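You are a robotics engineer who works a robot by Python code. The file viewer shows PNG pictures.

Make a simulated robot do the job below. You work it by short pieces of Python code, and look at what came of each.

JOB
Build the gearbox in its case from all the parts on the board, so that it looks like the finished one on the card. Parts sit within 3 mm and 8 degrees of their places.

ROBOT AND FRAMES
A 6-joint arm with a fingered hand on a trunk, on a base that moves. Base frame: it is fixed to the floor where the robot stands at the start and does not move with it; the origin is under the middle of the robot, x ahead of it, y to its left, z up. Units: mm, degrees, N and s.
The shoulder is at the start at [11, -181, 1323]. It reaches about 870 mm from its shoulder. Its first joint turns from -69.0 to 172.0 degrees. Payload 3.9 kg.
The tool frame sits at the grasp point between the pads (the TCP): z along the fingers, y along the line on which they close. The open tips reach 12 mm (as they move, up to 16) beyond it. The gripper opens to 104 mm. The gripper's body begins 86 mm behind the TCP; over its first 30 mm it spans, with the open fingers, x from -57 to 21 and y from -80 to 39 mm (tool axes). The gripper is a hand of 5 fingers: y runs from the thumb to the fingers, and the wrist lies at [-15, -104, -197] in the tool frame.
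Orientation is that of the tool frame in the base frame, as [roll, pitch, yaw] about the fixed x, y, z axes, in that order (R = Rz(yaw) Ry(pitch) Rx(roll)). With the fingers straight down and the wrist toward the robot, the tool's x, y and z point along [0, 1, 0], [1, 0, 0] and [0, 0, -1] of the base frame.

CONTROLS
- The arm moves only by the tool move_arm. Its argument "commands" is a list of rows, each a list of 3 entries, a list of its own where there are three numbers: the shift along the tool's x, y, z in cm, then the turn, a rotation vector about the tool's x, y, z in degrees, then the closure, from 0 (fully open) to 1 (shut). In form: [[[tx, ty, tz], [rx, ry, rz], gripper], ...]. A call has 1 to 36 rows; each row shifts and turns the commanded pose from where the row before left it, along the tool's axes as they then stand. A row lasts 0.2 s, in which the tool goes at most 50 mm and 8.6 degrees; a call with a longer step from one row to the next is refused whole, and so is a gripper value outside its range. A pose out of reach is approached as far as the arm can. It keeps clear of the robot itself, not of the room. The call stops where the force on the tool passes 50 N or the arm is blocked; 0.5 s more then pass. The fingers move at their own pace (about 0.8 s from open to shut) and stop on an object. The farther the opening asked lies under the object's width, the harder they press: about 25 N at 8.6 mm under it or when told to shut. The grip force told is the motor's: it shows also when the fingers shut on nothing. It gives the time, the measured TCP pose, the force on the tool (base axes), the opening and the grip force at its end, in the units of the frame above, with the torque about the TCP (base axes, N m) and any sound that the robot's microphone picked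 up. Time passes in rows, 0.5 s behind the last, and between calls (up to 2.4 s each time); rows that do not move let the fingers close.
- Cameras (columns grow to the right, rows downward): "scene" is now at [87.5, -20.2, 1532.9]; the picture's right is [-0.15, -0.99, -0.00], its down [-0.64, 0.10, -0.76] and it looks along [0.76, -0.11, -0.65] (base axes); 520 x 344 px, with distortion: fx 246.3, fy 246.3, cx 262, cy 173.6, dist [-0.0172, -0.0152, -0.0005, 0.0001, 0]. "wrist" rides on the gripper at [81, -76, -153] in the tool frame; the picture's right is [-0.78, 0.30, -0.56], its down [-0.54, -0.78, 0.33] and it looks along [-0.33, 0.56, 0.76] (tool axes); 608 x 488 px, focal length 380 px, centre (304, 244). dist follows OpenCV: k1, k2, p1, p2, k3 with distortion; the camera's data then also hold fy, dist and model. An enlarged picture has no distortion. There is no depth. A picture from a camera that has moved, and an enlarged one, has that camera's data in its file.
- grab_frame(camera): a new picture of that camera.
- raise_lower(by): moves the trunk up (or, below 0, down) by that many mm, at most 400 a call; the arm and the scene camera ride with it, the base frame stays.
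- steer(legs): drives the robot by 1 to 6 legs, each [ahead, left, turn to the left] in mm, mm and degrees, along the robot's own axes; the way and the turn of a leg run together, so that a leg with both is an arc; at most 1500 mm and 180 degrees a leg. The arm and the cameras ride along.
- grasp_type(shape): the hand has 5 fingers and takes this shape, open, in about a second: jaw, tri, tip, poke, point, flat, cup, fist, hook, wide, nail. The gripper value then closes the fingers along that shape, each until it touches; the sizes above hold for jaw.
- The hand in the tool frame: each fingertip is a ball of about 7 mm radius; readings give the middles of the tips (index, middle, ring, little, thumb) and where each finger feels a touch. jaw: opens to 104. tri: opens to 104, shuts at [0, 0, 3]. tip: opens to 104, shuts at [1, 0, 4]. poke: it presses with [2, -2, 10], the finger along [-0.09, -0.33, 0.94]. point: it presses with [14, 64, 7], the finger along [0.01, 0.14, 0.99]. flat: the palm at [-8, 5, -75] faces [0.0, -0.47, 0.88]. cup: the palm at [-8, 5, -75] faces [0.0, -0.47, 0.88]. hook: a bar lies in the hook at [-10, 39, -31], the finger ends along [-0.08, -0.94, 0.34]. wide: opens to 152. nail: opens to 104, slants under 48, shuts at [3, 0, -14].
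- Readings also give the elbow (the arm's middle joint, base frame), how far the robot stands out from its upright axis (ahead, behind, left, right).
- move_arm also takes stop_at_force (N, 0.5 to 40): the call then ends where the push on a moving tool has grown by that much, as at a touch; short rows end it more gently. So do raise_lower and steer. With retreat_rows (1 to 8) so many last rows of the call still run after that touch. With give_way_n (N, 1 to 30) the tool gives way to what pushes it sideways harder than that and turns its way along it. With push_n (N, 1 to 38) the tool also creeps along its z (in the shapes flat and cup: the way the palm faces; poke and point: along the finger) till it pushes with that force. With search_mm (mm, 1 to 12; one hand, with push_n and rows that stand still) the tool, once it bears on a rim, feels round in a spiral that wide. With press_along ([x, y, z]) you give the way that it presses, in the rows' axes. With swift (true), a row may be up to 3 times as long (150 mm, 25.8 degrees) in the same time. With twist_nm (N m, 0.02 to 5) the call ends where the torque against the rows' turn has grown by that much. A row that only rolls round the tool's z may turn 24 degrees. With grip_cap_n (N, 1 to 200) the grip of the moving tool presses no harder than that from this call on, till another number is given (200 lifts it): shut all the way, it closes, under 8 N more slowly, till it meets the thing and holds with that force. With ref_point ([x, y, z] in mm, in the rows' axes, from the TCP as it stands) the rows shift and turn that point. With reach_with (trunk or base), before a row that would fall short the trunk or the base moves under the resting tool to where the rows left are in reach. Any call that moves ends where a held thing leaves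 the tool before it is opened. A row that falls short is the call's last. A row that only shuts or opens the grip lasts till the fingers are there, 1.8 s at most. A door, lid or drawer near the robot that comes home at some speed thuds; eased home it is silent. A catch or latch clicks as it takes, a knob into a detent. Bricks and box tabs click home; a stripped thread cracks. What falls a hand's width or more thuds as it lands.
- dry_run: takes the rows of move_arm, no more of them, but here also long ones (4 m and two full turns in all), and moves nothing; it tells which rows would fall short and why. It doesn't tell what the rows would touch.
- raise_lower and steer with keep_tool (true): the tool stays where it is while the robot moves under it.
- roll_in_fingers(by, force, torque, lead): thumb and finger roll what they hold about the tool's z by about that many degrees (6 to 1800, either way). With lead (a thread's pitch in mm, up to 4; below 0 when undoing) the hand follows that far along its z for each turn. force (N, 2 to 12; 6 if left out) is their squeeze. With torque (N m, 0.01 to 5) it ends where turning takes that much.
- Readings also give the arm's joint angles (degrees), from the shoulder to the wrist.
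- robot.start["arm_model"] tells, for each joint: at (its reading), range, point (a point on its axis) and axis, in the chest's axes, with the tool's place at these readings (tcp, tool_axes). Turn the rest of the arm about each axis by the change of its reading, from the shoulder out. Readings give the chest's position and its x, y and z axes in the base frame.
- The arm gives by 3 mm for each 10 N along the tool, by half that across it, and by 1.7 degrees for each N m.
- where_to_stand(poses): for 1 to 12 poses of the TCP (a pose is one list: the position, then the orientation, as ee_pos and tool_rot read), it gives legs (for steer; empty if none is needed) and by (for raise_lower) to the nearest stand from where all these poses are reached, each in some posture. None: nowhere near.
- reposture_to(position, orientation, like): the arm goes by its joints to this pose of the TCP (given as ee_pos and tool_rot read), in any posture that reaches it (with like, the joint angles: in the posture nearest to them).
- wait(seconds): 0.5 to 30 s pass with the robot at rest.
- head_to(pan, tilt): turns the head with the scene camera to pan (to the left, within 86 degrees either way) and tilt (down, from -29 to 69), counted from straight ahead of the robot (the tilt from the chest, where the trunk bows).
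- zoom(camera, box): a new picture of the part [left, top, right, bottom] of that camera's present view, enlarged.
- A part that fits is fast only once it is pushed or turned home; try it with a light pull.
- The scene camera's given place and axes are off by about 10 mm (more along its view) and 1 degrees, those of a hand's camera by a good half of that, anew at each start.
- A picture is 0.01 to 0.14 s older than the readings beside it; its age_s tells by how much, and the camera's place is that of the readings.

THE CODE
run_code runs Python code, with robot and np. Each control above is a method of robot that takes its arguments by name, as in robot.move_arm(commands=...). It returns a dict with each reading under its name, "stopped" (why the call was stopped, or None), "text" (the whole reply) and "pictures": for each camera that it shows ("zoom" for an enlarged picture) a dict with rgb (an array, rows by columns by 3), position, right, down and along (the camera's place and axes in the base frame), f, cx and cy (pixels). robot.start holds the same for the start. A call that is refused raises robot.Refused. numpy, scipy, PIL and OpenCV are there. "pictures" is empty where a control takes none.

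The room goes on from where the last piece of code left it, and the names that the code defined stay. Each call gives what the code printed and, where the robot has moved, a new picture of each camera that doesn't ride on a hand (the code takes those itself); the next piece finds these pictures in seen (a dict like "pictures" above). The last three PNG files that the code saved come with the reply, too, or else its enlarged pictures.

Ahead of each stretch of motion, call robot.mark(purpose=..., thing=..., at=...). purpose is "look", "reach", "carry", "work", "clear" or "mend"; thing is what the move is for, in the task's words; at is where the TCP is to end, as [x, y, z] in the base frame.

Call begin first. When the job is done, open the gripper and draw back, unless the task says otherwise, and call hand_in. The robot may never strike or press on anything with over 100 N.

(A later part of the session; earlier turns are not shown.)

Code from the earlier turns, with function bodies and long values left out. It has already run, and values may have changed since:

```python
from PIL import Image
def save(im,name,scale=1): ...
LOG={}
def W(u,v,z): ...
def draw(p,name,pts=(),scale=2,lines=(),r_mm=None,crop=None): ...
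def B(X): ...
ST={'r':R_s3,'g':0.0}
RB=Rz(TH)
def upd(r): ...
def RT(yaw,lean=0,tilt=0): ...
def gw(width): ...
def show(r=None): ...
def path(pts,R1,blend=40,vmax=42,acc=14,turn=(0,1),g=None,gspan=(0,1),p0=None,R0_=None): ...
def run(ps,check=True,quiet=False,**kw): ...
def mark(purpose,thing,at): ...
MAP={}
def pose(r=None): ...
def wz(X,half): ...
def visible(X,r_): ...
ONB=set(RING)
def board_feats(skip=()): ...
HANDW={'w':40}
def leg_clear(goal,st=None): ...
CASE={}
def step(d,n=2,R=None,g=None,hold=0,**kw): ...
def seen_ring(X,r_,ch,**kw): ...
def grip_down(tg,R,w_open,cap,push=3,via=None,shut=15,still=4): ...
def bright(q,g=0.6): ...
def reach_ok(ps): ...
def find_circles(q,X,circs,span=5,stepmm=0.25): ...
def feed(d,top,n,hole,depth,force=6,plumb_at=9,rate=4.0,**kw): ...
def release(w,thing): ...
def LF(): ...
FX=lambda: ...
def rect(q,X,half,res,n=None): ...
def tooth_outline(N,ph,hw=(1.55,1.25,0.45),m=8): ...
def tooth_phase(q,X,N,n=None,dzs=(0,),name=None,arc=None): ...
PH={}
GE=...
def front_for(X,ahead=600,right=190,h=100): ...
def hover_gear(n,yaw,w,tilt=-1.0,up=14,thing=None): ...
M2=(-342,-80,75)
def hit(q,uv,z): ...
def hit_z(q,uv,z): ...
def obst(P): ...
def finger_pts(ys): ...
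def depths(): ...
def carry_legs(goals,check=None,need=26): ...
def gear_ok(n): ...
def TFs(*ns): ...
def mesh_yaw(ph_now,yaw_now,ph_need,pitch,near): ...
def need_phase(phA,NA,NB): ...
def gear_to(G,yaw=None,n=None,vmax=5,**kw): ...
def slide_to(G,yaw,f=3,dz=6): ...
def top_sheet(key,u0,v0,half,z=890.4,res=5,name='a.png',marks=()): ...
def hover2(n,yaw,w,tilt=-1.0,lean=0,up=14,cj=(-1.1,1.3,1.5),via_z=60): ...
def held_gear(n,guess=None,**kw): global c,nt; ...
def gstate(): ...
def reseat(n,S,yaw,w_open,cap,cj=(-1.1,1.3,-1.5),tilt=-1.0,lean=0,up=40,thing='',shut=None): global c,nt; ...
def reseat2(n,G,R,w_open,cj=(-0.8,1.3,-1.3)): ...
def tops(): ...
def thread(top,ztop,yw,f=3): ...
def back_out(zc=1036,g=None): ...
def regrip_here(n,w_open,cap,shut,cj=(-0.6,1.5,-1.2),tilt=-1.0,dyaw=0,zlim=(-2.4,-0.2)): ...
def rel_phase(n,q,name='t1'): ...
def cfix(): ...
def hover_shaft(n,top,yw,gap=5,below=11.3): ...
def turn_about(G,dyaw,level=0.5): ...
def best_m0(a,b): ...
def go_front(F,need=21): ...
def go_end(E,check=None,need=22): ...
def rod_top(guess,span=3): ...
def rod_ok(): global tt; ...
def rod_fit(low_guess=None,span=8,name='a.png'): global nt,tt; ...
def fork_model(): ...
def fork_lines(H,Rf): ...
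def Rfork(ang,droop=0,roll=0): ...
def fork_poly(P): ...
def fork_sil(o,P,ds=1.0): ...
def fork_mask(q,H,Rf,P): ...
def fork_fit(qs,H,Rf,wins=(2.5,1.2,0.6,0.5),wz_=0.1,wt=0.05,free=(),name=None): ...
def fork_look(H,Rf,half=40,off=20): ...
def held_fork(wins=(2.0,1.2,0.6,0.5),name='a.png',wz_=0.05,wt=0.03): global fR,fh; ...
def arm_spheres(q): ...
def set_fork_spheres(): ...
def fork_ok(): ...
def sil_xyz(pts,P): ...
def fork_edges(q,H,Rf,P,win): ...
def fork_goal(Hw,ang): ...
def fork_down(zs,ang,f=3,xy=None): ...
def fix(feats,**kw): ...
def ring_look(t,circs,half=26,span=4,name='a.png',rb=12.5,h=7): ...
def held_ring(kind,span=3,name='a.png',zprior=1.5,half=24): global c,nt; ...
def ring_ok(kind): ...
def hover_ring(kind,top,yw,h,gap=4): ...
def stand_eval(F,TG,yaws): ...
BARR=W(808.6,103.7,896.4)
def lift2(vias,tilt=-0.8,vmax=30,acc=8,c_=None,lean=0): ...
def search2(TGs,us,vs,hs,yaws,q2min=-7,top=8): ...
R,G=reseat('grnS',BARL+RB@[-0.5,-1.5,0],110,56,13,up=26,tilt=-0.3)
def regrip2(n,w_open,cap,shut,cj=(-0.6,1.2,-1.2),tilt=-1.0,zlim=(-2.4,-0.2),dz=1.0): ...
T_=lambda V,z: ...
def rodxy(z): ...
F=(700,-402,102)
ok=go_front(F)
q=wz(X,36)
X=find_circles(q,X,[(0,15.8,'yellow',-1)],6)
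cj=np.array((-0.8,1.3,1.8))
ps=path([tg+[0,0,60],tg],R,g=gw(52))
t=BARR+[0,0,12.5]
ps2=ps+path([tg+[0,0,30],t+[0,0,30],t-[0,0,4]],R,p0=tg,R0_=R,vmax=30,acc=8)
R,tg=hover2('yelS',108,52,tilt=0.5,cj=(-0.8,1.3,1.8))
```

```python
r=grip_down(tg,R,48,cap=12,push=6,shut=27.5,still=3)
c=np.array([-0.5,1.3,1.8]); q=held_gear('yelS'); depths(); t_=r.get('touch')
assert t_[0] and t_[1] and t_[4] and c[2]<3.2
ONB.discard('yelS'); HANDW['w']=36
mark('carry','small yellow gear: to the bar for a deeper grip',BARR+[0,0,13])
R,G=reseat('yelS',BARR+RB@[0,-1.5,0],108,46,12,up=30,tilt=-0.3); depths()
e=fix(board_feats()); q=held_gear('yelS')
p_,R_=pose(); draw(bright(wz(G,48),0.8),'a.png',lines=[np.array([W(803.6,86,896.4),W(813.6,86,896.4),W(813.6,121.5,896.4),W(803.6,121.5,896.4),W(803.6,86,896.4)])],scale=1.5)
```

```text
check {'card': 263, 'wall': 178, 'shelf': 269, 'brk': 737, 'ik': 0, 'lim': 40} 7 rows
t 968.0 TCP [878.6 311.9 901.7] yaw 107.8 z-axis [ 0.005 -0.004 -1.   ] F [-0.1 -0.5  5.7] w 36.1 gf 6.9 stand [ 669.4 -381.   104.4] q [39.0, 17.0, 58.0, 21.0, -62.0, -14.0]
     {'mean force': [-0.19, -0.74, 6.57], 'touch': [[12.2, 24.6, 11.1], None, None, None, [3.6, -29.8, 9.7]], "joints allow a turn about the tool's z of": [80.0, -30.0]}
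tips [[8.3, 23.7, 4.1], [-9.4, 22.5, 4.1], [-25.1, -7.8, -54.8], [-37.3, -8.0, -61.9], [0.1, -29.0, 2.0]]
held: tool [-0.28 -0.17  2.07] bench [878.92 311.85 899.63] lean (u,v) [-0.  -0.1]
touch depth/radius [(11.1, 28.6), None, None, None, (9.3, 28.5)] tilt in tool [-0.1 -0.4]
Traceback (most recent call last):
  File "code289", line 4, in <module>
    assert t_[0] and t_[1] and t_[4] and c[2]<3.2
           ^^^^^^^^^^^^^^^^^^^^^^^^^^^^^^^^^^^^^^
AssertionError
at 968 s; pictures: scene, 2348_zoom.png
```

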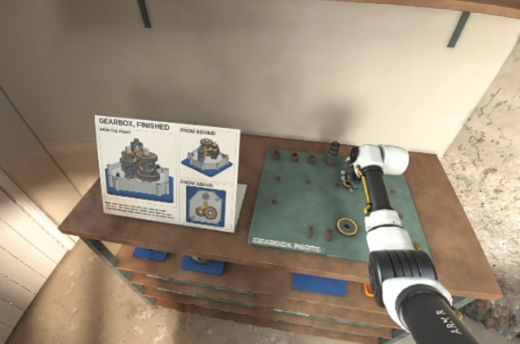

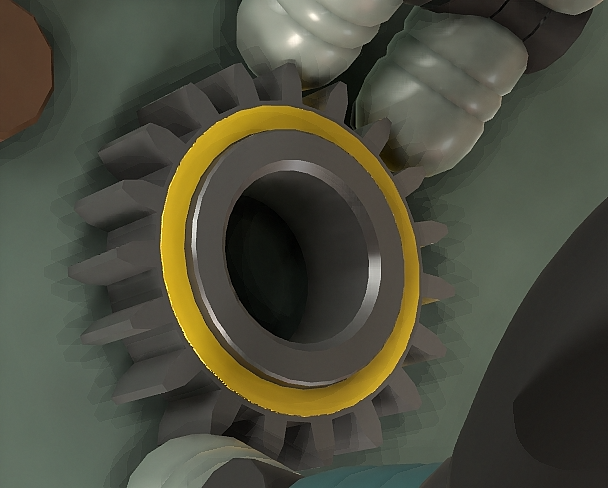

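```python
r=step([0,0,3],n=2,hold=1); q=held_gear('yelS'); depths(); t_=r.get('touch')
assert t_[0] and t_[1] and t_[4] and c[2]<2.8
ONB.discard('yelS'); HANDW['w']=36
mark('carry','small yellow gear: to the bar for a deeper grip',BARR+[0,0,13])
R,G=reseat('yelS',BARR+RB@[0,-1.5,0],108,46,12,up=30,tilt=-0.3); depths()
e=fix(board_feats()); q=held_gear('yelS')
p_,R_=pose(); draw(bright(wz(G,48),0.8),'a.png',lines=[np.array([W(803.6,86,896.4),W(813.6,86,896.4),W(813.6,121.5,896.4),W(803.6,121.5,896.4),W(803.6,86,896.4)])],scale=1.5)
```

```text
check {'card': 262, 'wall': 177, 'shelf': 278, 'brk': 737, 'ik': 0, 'lim': 40} 3 rows
t 969.1 TCP [878.2 312.  901.7] yaw 107.9 z-axis [ 0.002 -0.001 -1.   ] F [0.2 1.5 2.2] w 32.7 gf 12.4 stand [ 669.4 -381.   104.4] q [39.0, 17.0, 59.0, 21.0, -62.0, -14.0]
     {'touch': [[10.0, 19.4, 6.9], [-7.8, 17.3, 4.0], None, None, [-0.3, -22.1, 2.7]], "joints allow a turn about the tool's z of": [80.0, -30.0]}
held: tool [0.3  0.6  1.96] bench [877.77 312.49 899.74] lean (u,v) [-0.1  0.6]
touch depth/radius [(6.7, 22.1), (3.8, 20.2), None, None, (2.8, 21.3)] tilt in tool [-0.2  0.5]
check {'card': 239, 'wall': 178, 'shelf': 260, 'brk': 732, 'ik': 0, 'lim': 26} 13 rows
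t 972.9 TCP [809.9 101.  912.9] yaw 107.9 z-axis [ 0.003  0.001 -1.   ] F [ 0.5 -0.1 -0.1] w 32.1 gf 11.7 stand [ 669.4 -381.   104.4] q [2.0, 8.0, 116.0, 8.0, -81.0, -0.0]
     {'touch': [[8.4, 17.7, 3.9], [-9.4, 17.3, 4.4], None, None, [0.3, -20.7, 2.7]], "joints allow a turn about the tool's z of": [20.0, -90.0]}
held: tool [-0.04  0.31  2.4 ] bench [809.81 101.35 910.5 ] lean (u,v) [-0.4  0.4]
touch depth/radius [(3.2, 20.3), (3.8, 21.0), None, None, (2.4, 19.6)] tilt in tool [0.1 0.5]
   no features
held: tool [-0.03  0.3   2.37] bench [809.81 101.33 910.53] lean (u,v) [-0.4  0.4]
at 973 s; pictures: scene, a.png
```

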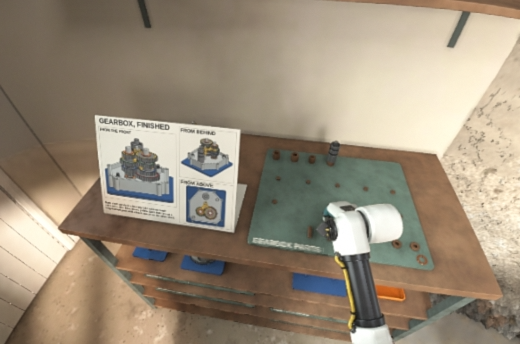

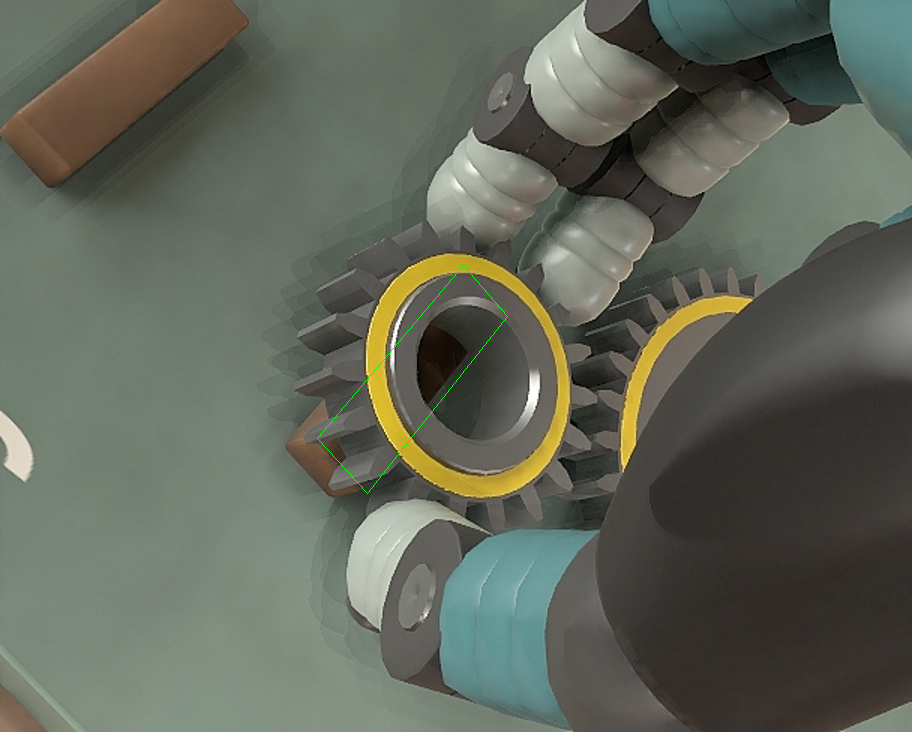

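```python
r=step([-1.2,0,-2.6],n=2,stop_at_force=2); q=held_gear('yelS')
q=regrip2('yelS',46,12,27.5,dz=0.3)
assert q is not None
mark('carry','small yellow gear',np.r_[CASE['topL'][:2],997])
r=lift2([([[0,0,70]],(0.25,1)),([[0,0,25],[0,40,70]],(0.4,1))]); q=held_gear('yelS'); depths()
save(bright(q,0.8)['rgb'],'a.png',1.3)
```

```text
check {'card': 239, 'wall': 389, 'shelf': 408, 'brk': 781, 'ik': 0, 'lim': 27} 2 rows
t 973.7 TCP [808.8 101.9 910.1] yaw 107.9 z-axis [ 0.002  0.004 -1.   ] F [ 1.7 -0.8  0.2] w 32.1 gf 12.0 stand [ 669.4 -381.   104.4] q [2.0, 7.0, 116.0, 8.0, -80.0, -0.0]
     {'touch': [[8.1, 17.9, 4.1], [-9.2, 16.6, 3.8], None, None, [-0.3, -22.3, 2.8]], "joints allow a turn about the tool's z of": [20.0, -90.0]}
held: tool [-0.18  0.22  2.16] bench [808.94 102.18 907.94] lean (u,v) [-0.1 -0.1]
held: tool [-0.77  2.05 -0.69] bench [808.81 102.61 908.72] lean (u,v) [-0.  -0.1]
check {'card': 239, 'wall': 391, 'shelf': 413, 'brk': 782, 'ik': 0, 'lim': 28} 1 rows
t 976.6 TCP [808.6 100.6 907.9] yaw 107.9 z-axis [-0.007  0.014 -1.   ] F [1.8 0.2 0.7] w 33.3 gf 8.6 stand [ 669.4 -381.   104.4] q [1.0, 8.0, 116.0, 8.0, -79.0, -0.0]
     {'mean force': [0.01, -0.11, 0.13], 'touch': [[8.7, 19.8, 3.7], [-8.6, 18.2, 3.5], None, None, [0.9, -19.6, 3.3]], "joints allow a turn about the tool's z of": [20.0, -90.0]}
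held: tool [ 0.38  2.18 -0.76] bench [807.6  102.57 908.7 ] lean (u,v) [-0.5  0. ]
touch depth/radius [(5.9, 20.6), (5.9, 20.0), None, None, (6.4, 20.3)] tilt in tool [0.5 1.1]
via [[0, 0, 70]] (0.25, 1)
check {'card': 158, 'wall': 303, 'shelf': 255, 'brk': 623, 'ik': 0, 'lim': 12} 10 rows
t 979.7 TCP [ 724.   189.7 1057.3] yaw 94.5 z-axis [-0.001  0.012 -1.   ] F [-0.1  0.3 -0.9] w 32.5 gf 12.2 stand [ 669.4 -381.   104.4] q [32.0, -11.0, 103.0, -17.0, -97.0, 4.0]
     {'touch': [[8.7, 19.7, 4.2], [-8.4, 18.1, 3.2], None, None, [-1.1, -19.5, 2.8]], "joints allow a turn about the tool's z of": [0.0, -80.0]}
held: tool [ 0.26  1.48 -0.54] bench [ 723.58  191.18 1057.86] lean (u,v) [-1.8 -0.4]
touch depth/radius [(6.2, 21.2), (5.8, 20.3), None, None, (5.5, 19.6)] tilt in tool [1.8 0.5]
at 980 s; pictures: scene, a.png
```

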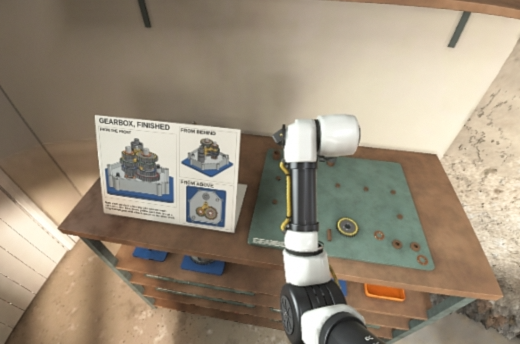

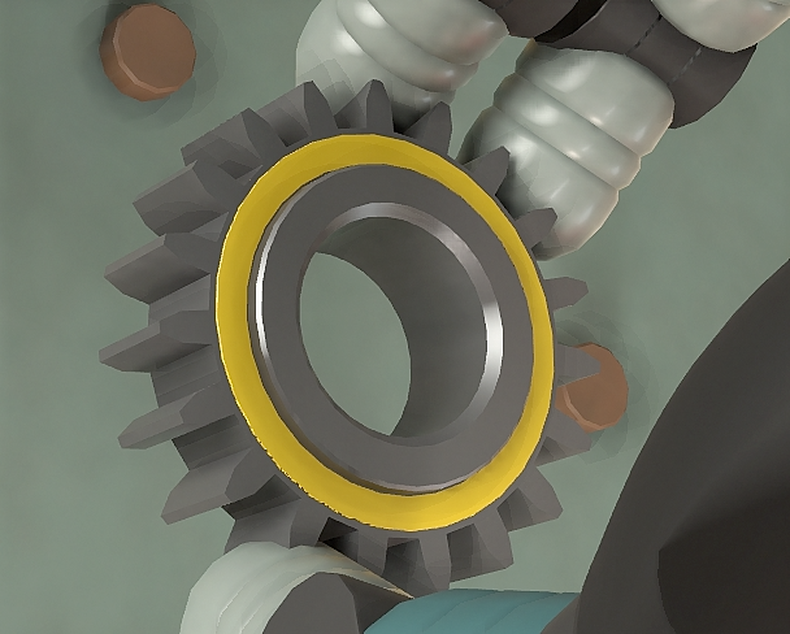

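```python
ok=go_end((-338,224,31.3),gear_ok('yelS')); print(ok); show()
assert ok
e=cfix(); tops()
qg=hover_shaft('yelS','topL',42)
p_,R_=pose(); print('offset',(RB.T@(p_+R_@c-CASE['topL'])).round(2))
```

```text
drove [-297.4, 1014.0, -29.41] -> [-305.3, 1006.2, -31.6] stand [-331.2 -658.3   72.8] clear {'card': 52, 'wall': 297, 'brk': 566, 'shelf': 250, 'base': 97, 'basewall': 69, 'shafts': 161} t 986.0  {} gf 12.2
held: tool [ 0.77  1.51 -0.44] bench [   9.6  -189.19 1058.95] lean (u,v) [-0.1  0.3]
touch depth/radius [(6.6, 20.5), (6.1, 20.4), None, None, (5.2, 20.4)] tilt in tool [0.  0.9]
drove [552.7, 170.7, 2.19] -> [558.0, 170.0, 2.2] stand [-339.9  -75.1   75. ] clear {'card': 45, 'wall': 97, 'brk': 168, 'shelf': 112, 'base': 67, 'basewall': 62, 'shafts': 558} t 990.7  {} gf 11.5
held: tool [ 0.67  1.57 -0.29] bench [ -12.52  402.17 1058.41] lean (u,v) [-0.2  0.2]
touch depth/radius [(6.1, 20.3), (6.3, 20.1), None, None, (5.6, 20.4)] tilt in tool [0.1 0.8]
drove [246.4, 182.2, -43.71] -> [245.4, 183.7, -45.1] stand [-336.1  223.5   29.9] clear {'card': 58, 'wall': 91, 'brk': 109, 'shelf': 103, 'base': 54, 'basewall': 36, 'shafts': 327} t 993.7  {} gf 11.9
held: tool [ 0.4   1.78 -0.29] bench [ 238.3   327.49 1057.01] lean (u,v) [0.4 0.2]
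touch depth/radius [(6.1, 22.1), (5.8, 20.3), None, None, (5.1, 21.1)] tilt in tool [-0.1  1.1]
True
t 993.7 TCP [ 232.6  329.4 1057.9] yaw 20.3 z-axis [ 0.01   0.002 -1.   ] F [ 0.1 -0.1 -1.2] w 31.4 gf 11.9 stand [-336.1  223.5   29.9] q [32.0, -11.0, 102.0, -17.0, -96.0, 4.0]
     {'touch': [[9.6, 20.7, 4.3], [-8.4, 18.1, 4.0], None, None, [-0.7, -20.7, 2.5]]}
fix(7): true TCP [ 233.67  327.81 1057.8 ] yaw 20.64 z-axis [ 0.012 -0.001 -1.   ] bias [-2.5 -3.4  1.2] [-0.19 -0.11  0.32] res 0.05
topL [ 266.78  396.29 1008.4 ] 0.15 [56]
topR [ 316.11  396.51 1008.4 ] 0.05 [70]
check {'card': 44, 'wall': 112, 'shelf': 107, 'brk': 117, 'ik': 0, 'lim': 13} 6 rows
t 995.5 TCP [ 264.9  394.5 1024.7] yaw 42.1 z-axis [ 0.019  0.012 -1.   ] F [ 0.4  0.1 -0.4] w 31.4 gf 12.1 stand [-336.2  223.4   29.9] q [38.0, -9.0, 87.0, -2.0, -86.0, -9.0]
     {'touch': [[9.3, 20.0, 3.2], [-8.9, 18.9, 3.6], None, None, [0.1, -20.1, 2.5]], "joints allow a turn about the tool's z of": [20.0, -90.0]}
fix(7): true TCP [ 265.03  394.01 1024.18] yaw 42.12 z-axis [ 0.018  0.014 -1.   ] bias [-2.3 -3.9  0.7] [-0.09 -0.05  0.31] res 0.04
held: tool [ 0.44  1.81 -0.25] bench [ 266.07  395.54 1024.46] lean (u,v) [-0.2 -0.1]
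touch depth/radius [(5.0, 21.3), (5.4, 21.2), None, None, (5.0, 20.4)] tilt in tool [-0.1  1.1]
offset [-0.71 -0.75 16.06]
at 995 s; pictures: scene, 2395_zoom.png, 2396_zoom.png, 2397_zoom.png
```

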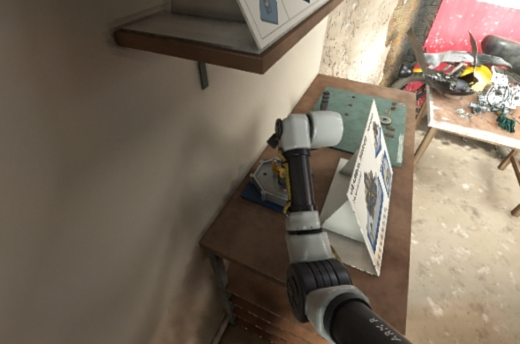

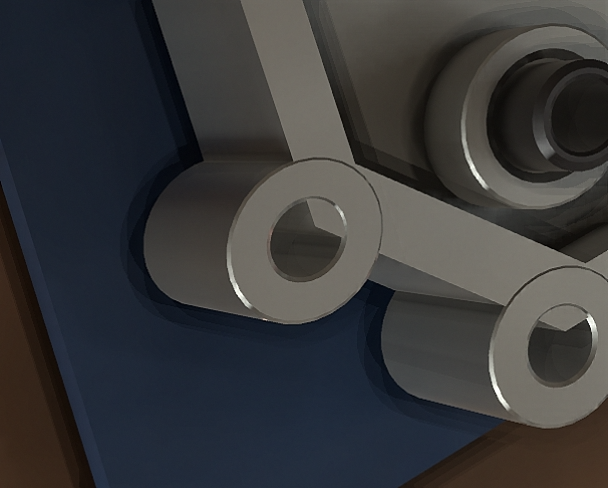

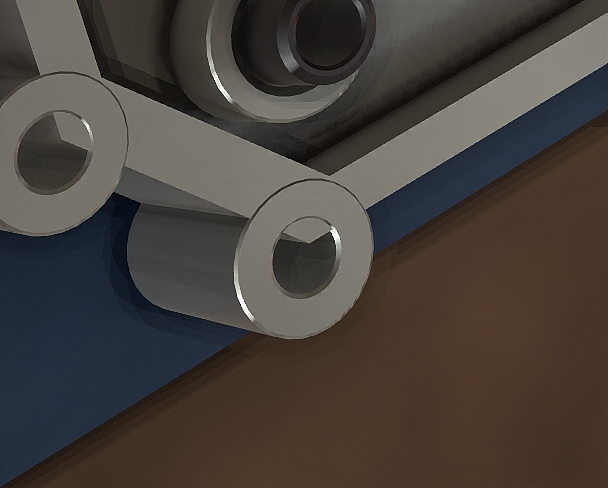

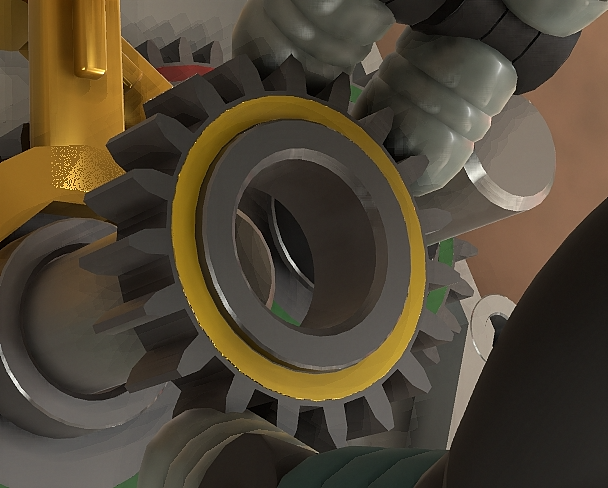

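```python
r=thread('topL',997,42); 
e=cfix(); qg=held_gear('yelS'); depths()
p_,R_=pose(); assert not r['stopped'] and (p_+R_@c)[2]<1000
r=release(46,'small yellow gear')
r=back_out()
e=cfix()
x,q=seen_ring(np.r_[CASE['topL'][:2],987.3],15.8,'yellow'); CASE['yelS']=x[:3].copy(); tops()
Image.fromarray(bright(wz(W(290,410,975),55),0.6)['rgb']).resize((1216,976),Image.BICUBIC).save('w.png')
X=CASE['yelS']; qp=wz(X,28); pp=tooth_phase(qp,X,19,name='t2'); print('yelS',pp); PH['yelS']=pp[0]; LOG['t2'].save('b.png')
```

```text
check {'card': 55, 'wall': 112, 'shelf': 133, 'brk': 121, 'ik': 0, 'lim': 15} 6 rows
t 997.2 TCP [266.9 394.6 997.7] yaw 42.0 z-axis [ 0.007  0.01  -1.   ] F [ 1.1 -0.1 -1.1] w 32.3 gf 12.4 stand [-336.2  223.5   29.9] q [36.0, -8.0, 85.0, -1.0, -83.0, -9.0]
     {'touch': [[8.8, 20.1, 4.0], [-7.6, 17.6, 3.2], None, None, [1.6, -19.6, 2.7]], "joints allow a turn about the tool's z of": [20.0, -80.0]}
fix(6): true TCP [266.13 393.68 997.49] yaw 42.14 z-axis [ 0.008  0.011 -1.   ] bias [-3.1 -4.8  0.5] [-0.05 -0.12  0.43] res 0.06
held: tool [ 1.28  1.75 -0.25] bench [266.57 395.79 997.77] lean (u,v) [-1.3  1.1]
touch depth/radius [(5.8, 21.0), (5.5, 19.7), None, None, (5.0, 19.9)] tilt in tool [1.8 0.5]
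check {'card': 55, 'wall': 109, 'shelf': 157, 'brk': 131, 'ik': 0, 'lim': 16} 1 rows
t 999.8 TCP [266.2 393.5 997.4] yaw 42.1 z-axis [ 0.008  0.011 -1.   ] F [-1.  -0.3 -0.2] w 45.5 gf 0.1 stand [-336.2  223.4   29.9] q [36.0, -8.0, 85.0, -1.0, -83.0, -9.0]
     {'mean force': [0.45, -0.1, -0.47], "joints allow a turn about the tool's z of": [20.0, -80.0]}
check {'card': 38, 'wall': 110, 'shelf': 104, 'brk': 120, 'ik': 0, 'lim': 13} 6 rows
t 1001.4 TCP [ 225.2  325.9 1059.7] yaw 19.9 z-axis [ 0.004 -0.    -1.   ] F [-0.6 -0.2 -0.3] w 45.5 gf 0.0 stand [-336.2  223.4   29.9] q [32.0, -12.0, 103.0, -18.0, -98.0, 5.0]
     {"joints allow a turn about the tool's z of": [0.0, -80.0]}
fix(7): true TCP [ 226.87  326.   1059.25] yaw 19.78 z-axis [ 0.003 -0.002 -1.   ] bias [-1.4 -4.6  0. ] [-0.17 -0.09  0.27] res 0.05
held: tool [52.88 62.34 71.17] bench [267.87 396.7  988.05] lean deg (u,v) [-0.1  0. ] res 0.02 96
topL [ 266.72  396.19 1008.4 ] 0.15 [59]
topR [ 316.16  396.48 1008.4 ] 0.06 [64]
yelS (np.float64(8.1142525152474), 0, np.float64(0.5549841001677269))
at 1001 s; pictures: scene, w.png, b.png
```

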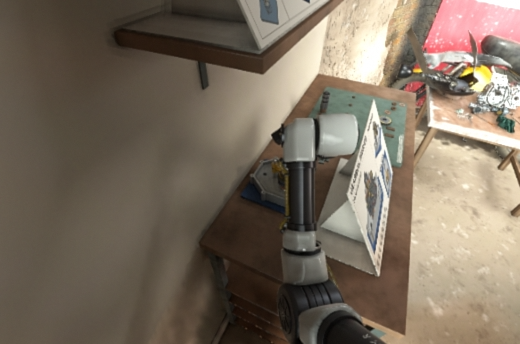

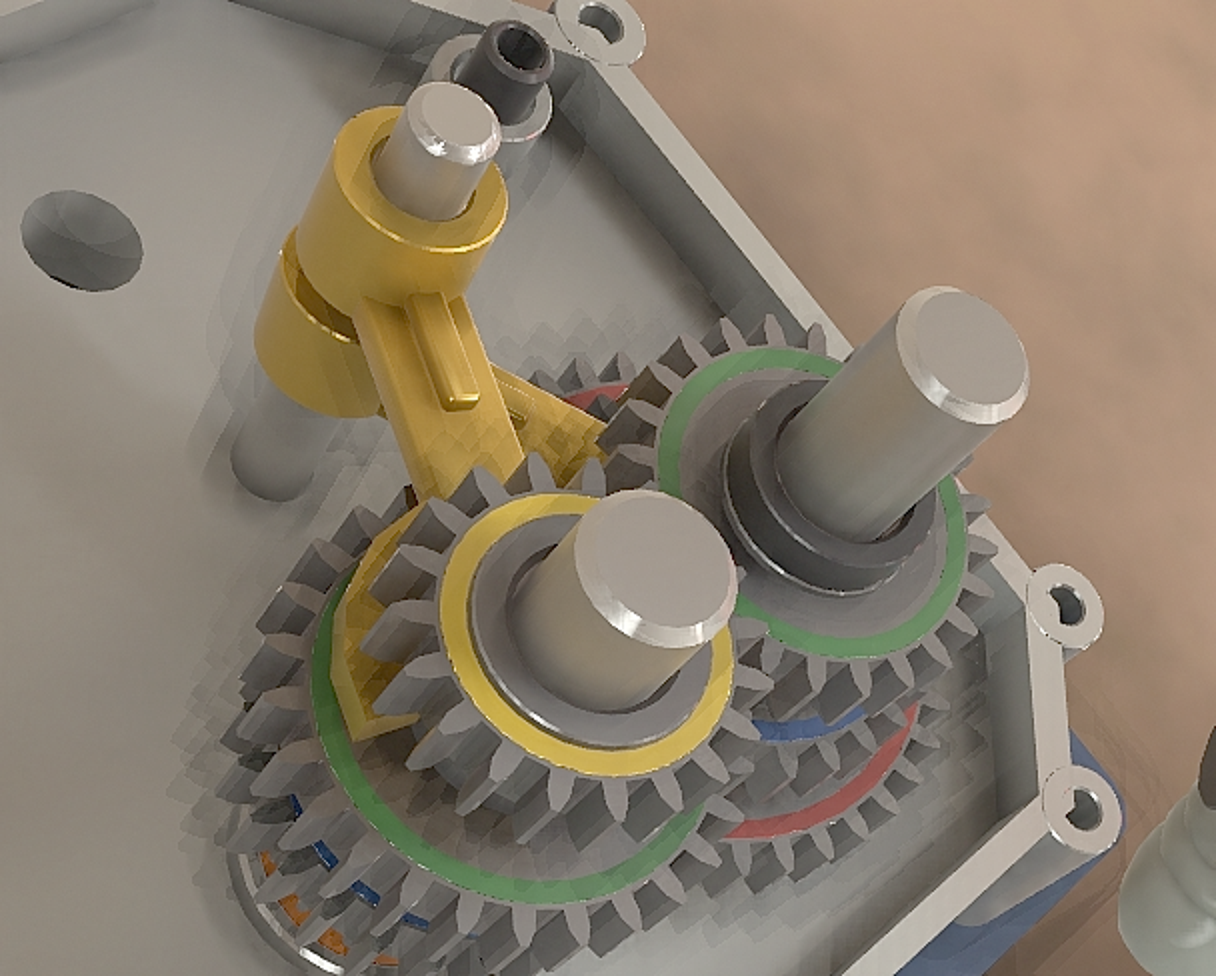

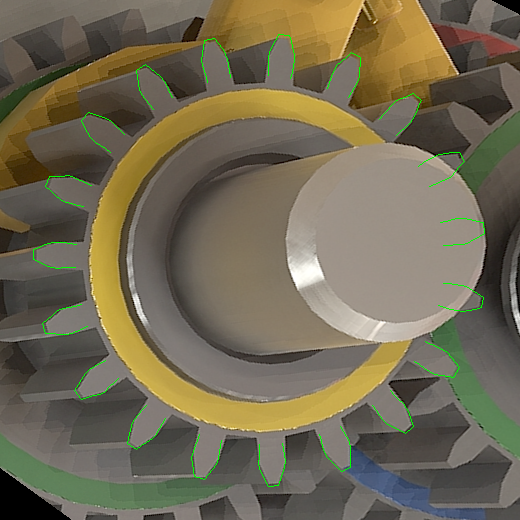

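```python
CUR='yelL'; F=(700,-420,102); HANDW['w']=46
print(stand_eval(F,[(861,136,903)],(108,)),stand_eval(F,[(808.6,103.7,906)],(108,)))
mark('reach','large yellow gear',MAP['yelL']+[0,0,1.5])
ok=go_front(F); print(ok); show()
e=fix(board_feats())
cj=np.array((-0.8,1.3,1.8)); R=RT(108,0,0.5); tg=MAP['yelL']-R@cj
ps=path([tg+[0,0,60],tg],R,g=gw(76)); t=BARR+[0,0,12.5]
ps2=ps+path([tg+[0,0,30],t+[0,0,30],t-[0,0,4]],R,p0=tg,R0_=R,vmax=30,acc=8); print(reach_ok(ps2))
assert reach_ok(ps2)
R,tg=hover2('yelL',108,76,tilt=0.5,cj=(-0.8,1.3,1.8))
Image.fromarray(bright(wz(MAP['yelL'],55),0.8)['rgb']).resize((912,732),Image.BICUBIC).save('w.png')
```

```text
[(108, (274, 33, [13, 10, 100, 14, -76, -4]))] [(108, (239, 23, [10, 0, 106, 3, -79, -6]))]
drove [-250.5, -185.0, 45.09] -> [-243.3, -187.6, 44.1] stand [-338.3  -76.3   74. ] clear {'card': 46, 'wall': 97, 'brk': 117, 'shelf': 102, 'base': 52, 'basewall': 35, 'shafts': 327} t 1003.8  {} gf 0.0
drove [-507.5, -129.9, 3.99] -> [-521.1, -129.3, 3.8] stand [-339.7 -613.1   77.8] clear {'card': 67, 'wall': 100, 'brk': 167, 'shelf': 111, 'base': 63, 'basewall': 63, 'shafts': 553} t 1007.6  {} gf 0.0
drove [196.3, -1047.2, 24.19] -> [197.7, -1022.9, 24.7] stand [ 674.8 -414.1  102.5] clear {'card': 74, 'wall': 342, 'brk': 556, 'shelf': 277, 'base': 136, 'basewall': 64, 'shafts': 200} t 1013.5  {} gf 0.1
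True
t 1013.5 TCP [ 744.7  151.8 1061. ] yaw 92.0 z-axis [ 0.004 -0.002 -1.   ] F [0.1 0.3 0.2] w 45.5 gf 0.1 stand [ 674.8 -414.1  102.5] q [32.0, -12.0, 103.0, -19.0, -98.0, 4.0]
   no features
True
check {'card': 191, 'wall': 326, 'shelf': 281, 'brk': 664, 'ik': 0, 'lim': 13} 9 rows
t 1016.5 TCP [860.8 135.2 918. ] yaw 108.1 z-axis [ 0.004 -0.006 -1.   ] F [-0.2  0.   0.5] w 77.0 gf 0.1 stand [ 674.8 -414.1  102.5] q [12.0, 15.0, 103.0, 17.0, -78.0, -2.0]
     {"joints allow a turn about the tool's z of": [130.0, -100.0]}
   no features
yelL moved [ 0.36 -0.09  0.  ] r 27.88
tips [[9.3, 45.0, 4.4], [-7.8, 45.0, 4.1], [-25.0, -7.6, -54.4], [-36.8, -8.6, -62.3], [-0.2, -45.7, 2.9]]
at 1016 s; pictures: scene, w.png
```

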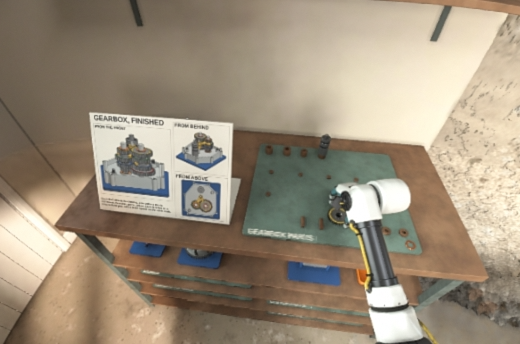

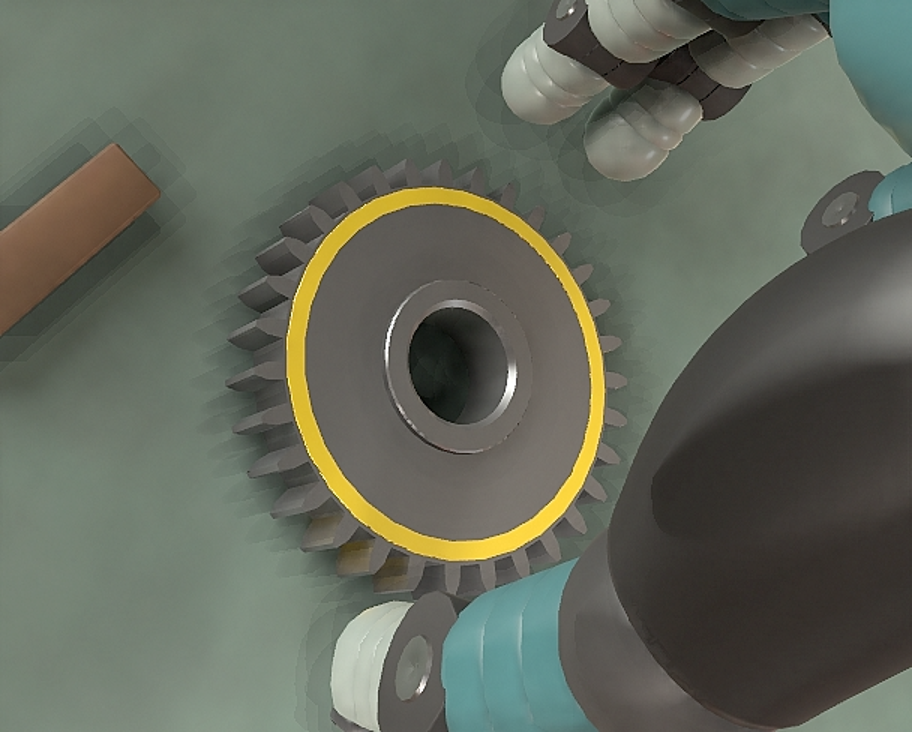

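```python
GE['yelL']=(31,'yellow',27.75)
x,q=seen_ring(MAP['yelL'],27.75,'yellow'); tg=x[:3]-R@cj
r=grip_down(tg,R,72,cap=14,push=6,shut=51.5,still=3)
c=np.array([-0.5,1.3,1.8]); q=held_gear('yelL'); depths(); t_=r.get('touch')
```

```text
held: tool [-0.69  0.37 15.74] bench [861.35 135.7  902.26] lean deg (u,v) [-0.1  0. ] res 0.03 120
check {'card': 275, 'wall': 342, 'shelf': 378, 'brk': 806, 'ik': 0, 'lim': 38} 7 rows
t 1018.4 TCP [862.1 136.  902. ] yaw 108.2 z-axis [ 0.003  0.007 -1.   ] F [-0.9  1.5  6.6] w 65.9 gf 0.0 stand [ 674.7 -414.1  102.5] q [11.0, 15.0, 101.0, 17.0, -75.0, -3.0]
     {'mean force': [-0.17, 0.78, 6.59], 'touch': [[13.3, 38.5, 11.6], [-10.7, 38.5, 11.3], None, None, [2.8, -46.0, 11.1]], "joints allow a turn about the tool's z of": [140.0, -130.0]}
tips [[9.4, 37.8, 4.4], [-7.3, 39.6, 3.7], [-25.0, -7.6, -54.4], [-36.4, -8.9, -62.0], [0.3, -41.8, 3.3]]
held: tool [-0.32 -0.21  1.56] bench [862.43 135.91 900.44] lean (u,v) [-0.1 -0.1]
touch depth/radius [(11.8, 42.1), (11.4, 41.7), None, None, (11.7, 44.4)] tilt in tool [-0.2  0.3]
at 1018 s; pictures: scene, 2435_zoom.png, 2438_zoom.png
```

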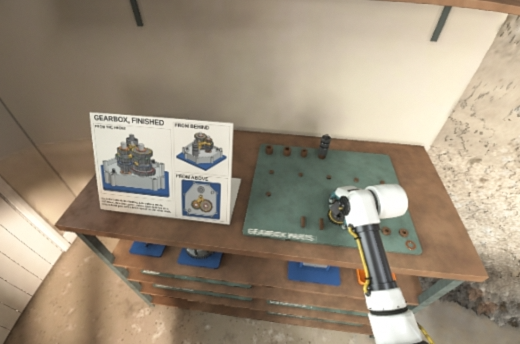

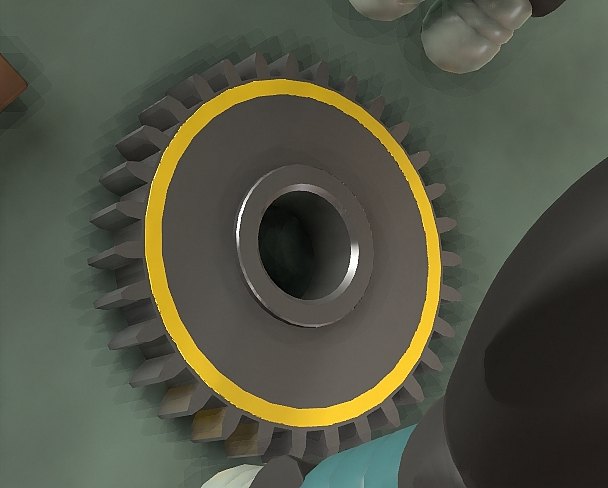

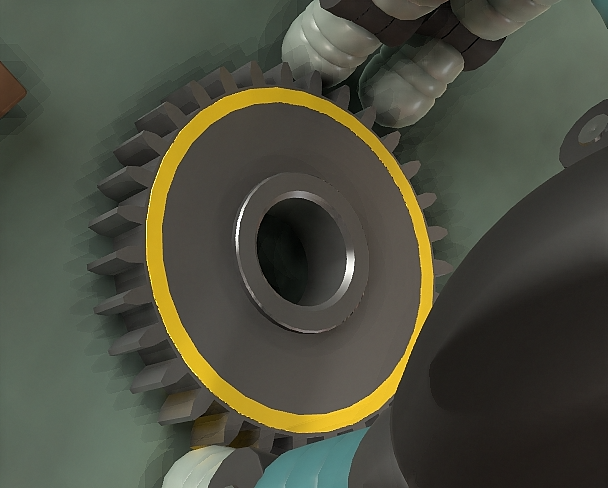

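```python
r=step([0,0,1.5],n=1,hold=3); q=held_gear('yelL'); depths(); t_=r.get('touch')
```

```text
check {'card': 275, 'wall': 342, 'shelf': 388, 'brk': 811, 'ik': 0, 'lim': 39} 4 rows
t 1019.7 TCP [861.9 135.5 901.8] yaw 108.1 z-axis [-0.001 -0.002 -1.   ] F [-0.   1.6  3.5] w 56.9 gf 14.3 stand [ 674.8 -414.1  102.5] q [12.0, 15.0, 101.0, 17.0, -75.0, -3.0]
     {'mean force': [0.17, 0.8, 3.76], 'touch': [[9.9, 31.3, 5.7], [-9.2, 29.4, 3.9], None, None, [0.0, -33.2, 4.3]], "joints allow a turn about the tool's z of": [140.0, -130.0]}
held: tool [-0.28  0.12  1.48] bench [862.16 135.71 900.32] lean (u,v) [ 0. -0.]
touch depth/radius [(6.2, 33.9), (4.4, 32.2), None, None, (4.6, 31.9)] tilt in tool [ 0.1 -0.1]
at 1020 s; pictures: scene, 2442_zoom.png
```

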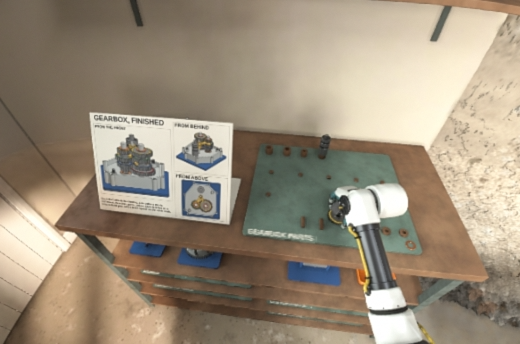

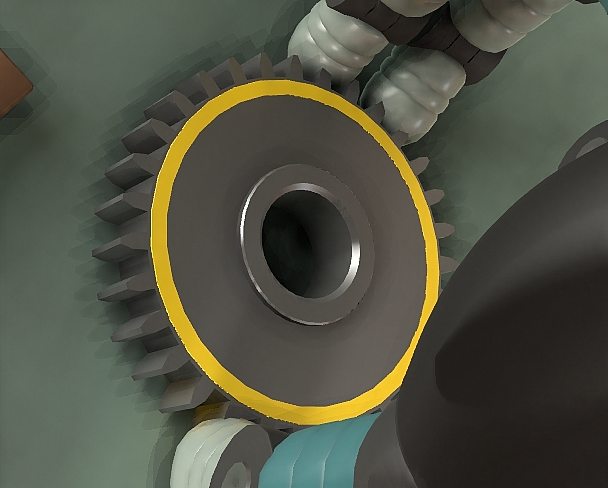

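```python
ONB.discard('yelL'); HANDW['w']=60
mark('carry','large yellow gear: to the bar for a deeper grip',BARR+[0,0,13])
R,G=reseat('yelL',BARR+RB@[-0.3,0,-1.0],108,70,14,up=20,tilt=-0.3); depths()
p_,R_=pose(); draw(bright(wz(G,56),0.8),'a.png',lines=[np.array([W(u0-5,86,896.4),W(u0+5,86,896.4),W(u0+5,121.5,896.4),W(u0-5,121.5,896.4),W(u0-5,86,896.4)]) for u0 in (753.6,808.6)],scale=1.5)
```

```text
check {'card': 238, 'wall': 350, 'shelf': 378, 'brk': 776, 'ik': 0, 'lim': 28} 7 rows
t 1021.6 TCP [807.6 102.8 911. ] yaw 108.1 z-axis [-0.    -0.006 -1.   ] F [ 0.7  0.3 -0.4] w 55.9 gf 11.9 stand [ 674.8 -414.1  102.5] q [9.0, 4.0, 108.0, 7.0, -80.0, -4.0]
     {'touch': [[8.9, 29.4, 4.0], [-8.6, 28.9, 2.7], None, None, [0.0, -33.6, 3.3]], "joints allow a turn about the tool's z of": [40.0, -90.0]}
held: tool [-0.15 -0.51  1.36] bench [807.93 102.33 909.65] lean (u,v) [-0.6  0.1]
touch depth/radius [(4.5, 32.4), (3.4, 32.2), None, None, (3.8, 31.7)] tilt in tool [ 0.7 -0. ]
at 1022 s; pictures: scene, a.png
```

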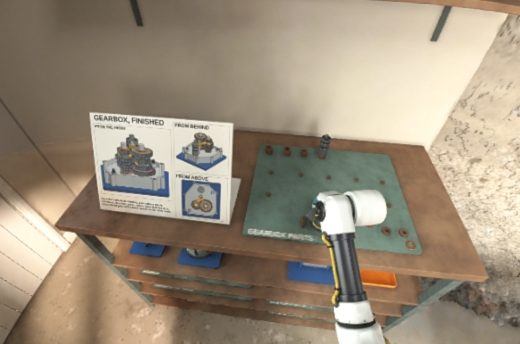

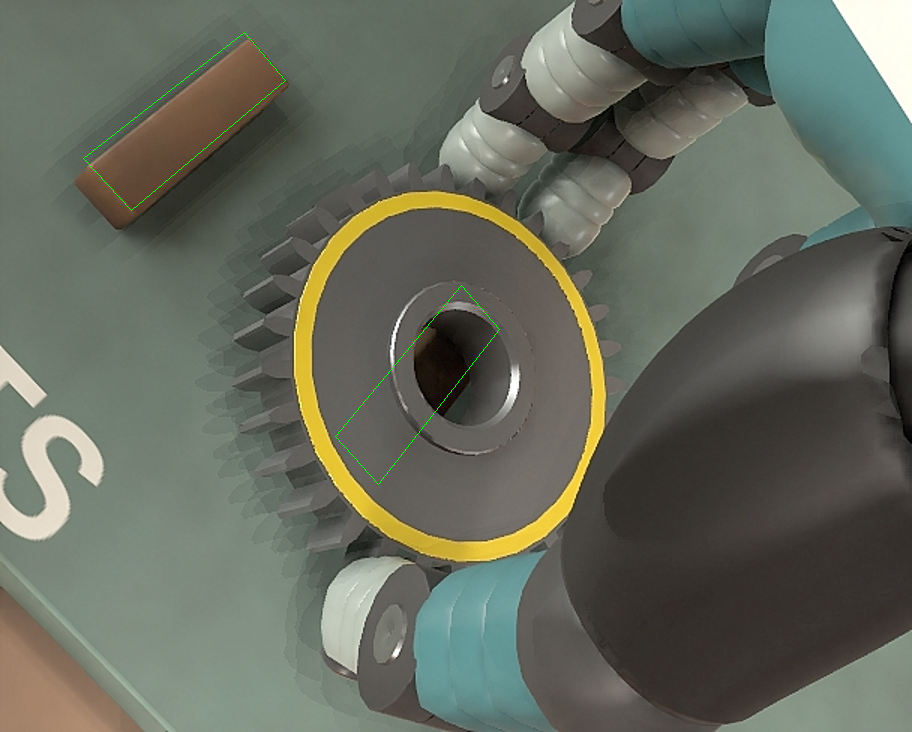

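```python
r=step([1.8,0,-1.0],n=2); q=held_gear('yelL'); depths()
q=regrip2('yelL',70,15,51,dz=0.5)
assert q is not None
mark('carry','large yellow gear',np.r_[CASE['topR'][:2],991])
r=lift2([([[0,0,70]],(0.25,1)),([[0,0,25],[0,40,70]],(0.4,1))]); q=held_gear('yelL'); depths(); rp=rel_phase('yelL',q)
save(bright(q,0.8)['rgb'],'a.png',1.3); LOG['t1'].save('b.png')
```

```text
check {'card': 239, 'wall': 382, 'shelf': 406, 'brk': 779, 'ik': 0, 'lim': 28} 2 rows
t 1022.3 TCP [807.2 102.8 911.1] yaw 108.1 z-axis [-0.002 -0.006 -1.   ] F [-1.1  0.5  0.5] w 56.0 gf 12.5 stand [ 674.7 -414.1  102.5] q [9.0, 4.0, 108.0, 7.0, -80.0, -4.0]
     {'touch': [[9.0, 30.2, 3.8], [-9.1, 29.6, 2.9], None, None, [0.4, -34.3, 2.9]], "joints allow a turn about the tool's z of": [40.0, -90.0]}
held: tool [ 0.17 -0.53  1.15] bench [807.18 102.23 909.96] lean (u,v) [0.1 0. ]
touch depth/radius [(4.7, 33.1), (3.9, 33.1), None, None, (3.5, 32.4)] tilt in tool [ 0.1 -0.3]
held: tool [-0.13  1.03 -2.18] bench [807.83 101.84 910.7 ] lean (u,v) [ 0.  -0.1]
check {'card': 239, 'wall': 385, 'shelf': 414, 'brk': 781, 'ik': 0, 'lim': 28} 1 rows
t 1025.2 TCP [808.2 100.6 908.3] yaw 107.8 z-axis [-0.006  0.018 -1.   ] F [ 0.5 -0.6  0.1] w 57.5 gf 15.2 stand [ 674.8 -414.1  102.5] q [8.0, 4.0, 108.0, 7.0, -78.0, -4.0]
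     {'mean force': [0.21, 0.08, 0.12], 'touch': [[9.0, 32.4, 4.1], [-8.8, 31.3, 3.3], None, None, [0.5, -32.7, 2.8]], "joints allow a turn about the tool's z of": [40.0, -90.0]}
held: tool [ 0.09  1.34 -2.39] bench [807.73 101.83 910.72] lean (u,v) [ 0.1 -0.1]
touch depth/radius [(7.9, 33.6), (7.1, 32.9), None, None, (7.6, 32.5)] tilt in tool [-0.1  1. ]
via [[0, 0, 70]] (0.25, 1)
check {'card': 189, 'wall': 330, 'shelf': 275, 'brk': 660, 'ik': 0, 'lim': 13} 9 rows
t 1028.0 TCP [ 747.7  154.7 1058.5] yaw 92.7 z-axis [-0.002  0.014 -1.   ] F [ 0.  -0.9 -2.1] w 56.3 gf 15.1 stand [ 674.7 -414.1  102.5] q [31.0, -11.0, 104.0, -17.0, -97.0, 4.0]
     {'touch': [[9.9, 32.9, 3.9], [-7.8, 31.3, 4.3], None, None, [0.6, -32.0, 3.7]], "joints allow a turn about the tool's z of": [0.0, -80.0]}
held: tool [ 1.61  1.32 -1.63] bench [ 746.06  155.95 1060.15] lean (u,v) [-0.9  0.1]
touch depth/radius [(6.7, 34.0), (7.5, 33.1), None, None, (7.8, 31.8)] tilt in tool [1. 1.]
phase 4.5 yaw 92.71 rel 4.7 score 0.38
at 1028 s; pictures: scene, a.png, b.png
```

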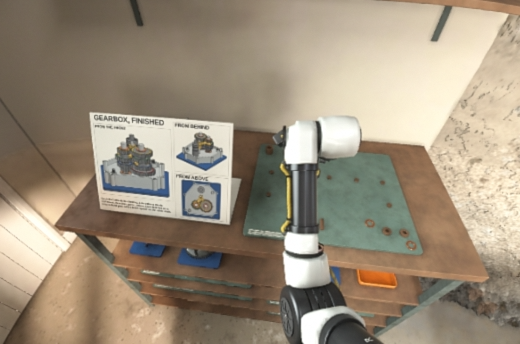

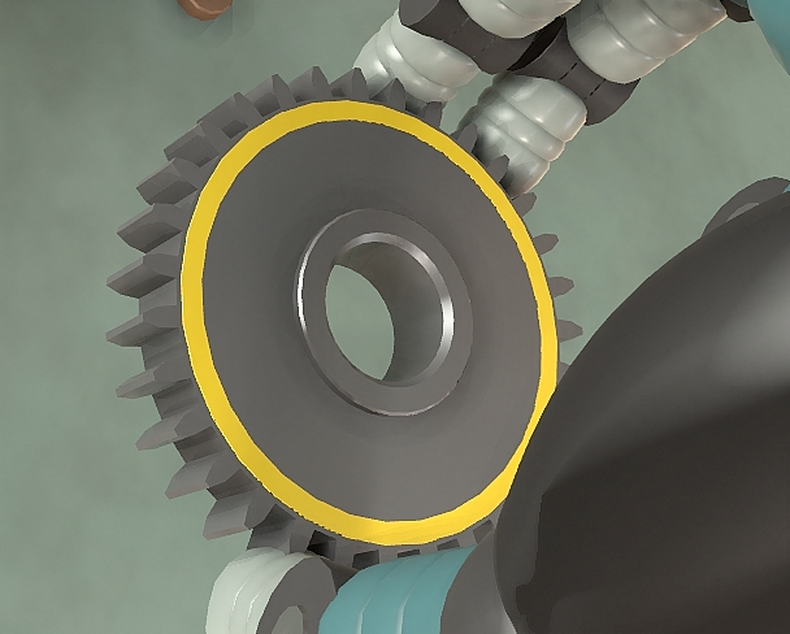

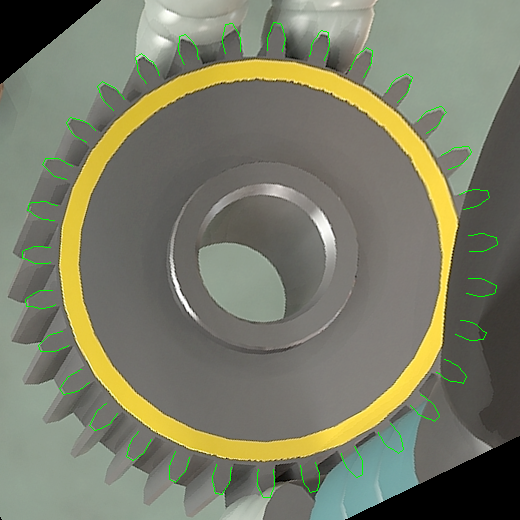

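```python
r=upd(robot.wait(seconds=2)); q=held_gear('yelL'); depths(); rp=rel_phase('yelL',q); print(r['grasp_force'],r['gripper_width'],r['fingertips'])
need=need_phase(PH['yelS'],19,31); print(need,mesh_yaw(rp,0,need,360/31,45))
```

```text
held: tool [ 1.55  1.09 -1.57] bench [ 746.17  155.63 1059.98] lean (u,v) [-1.1  0.1]
touch depth/radius [(6.7, 33.9), (6.6, 33.4), None, None, (6.7, 33.4)] tilt in tool [1.2 0.9]
phase 3.73 yaw 92.71 rel 3.93 score 0.38
15.0 56.6 [[7.9, 35.1, 4.1], [-8.2, 34.9, 4.1], [-25.3, -4.9, -65.3], [-36.8, -4.6, -71.0], [-0.3, -36.9, 2.7]]
6.639651684203205 49.16558121236612
at 1030 s; pictures: scene, 2464_zoom.png
```

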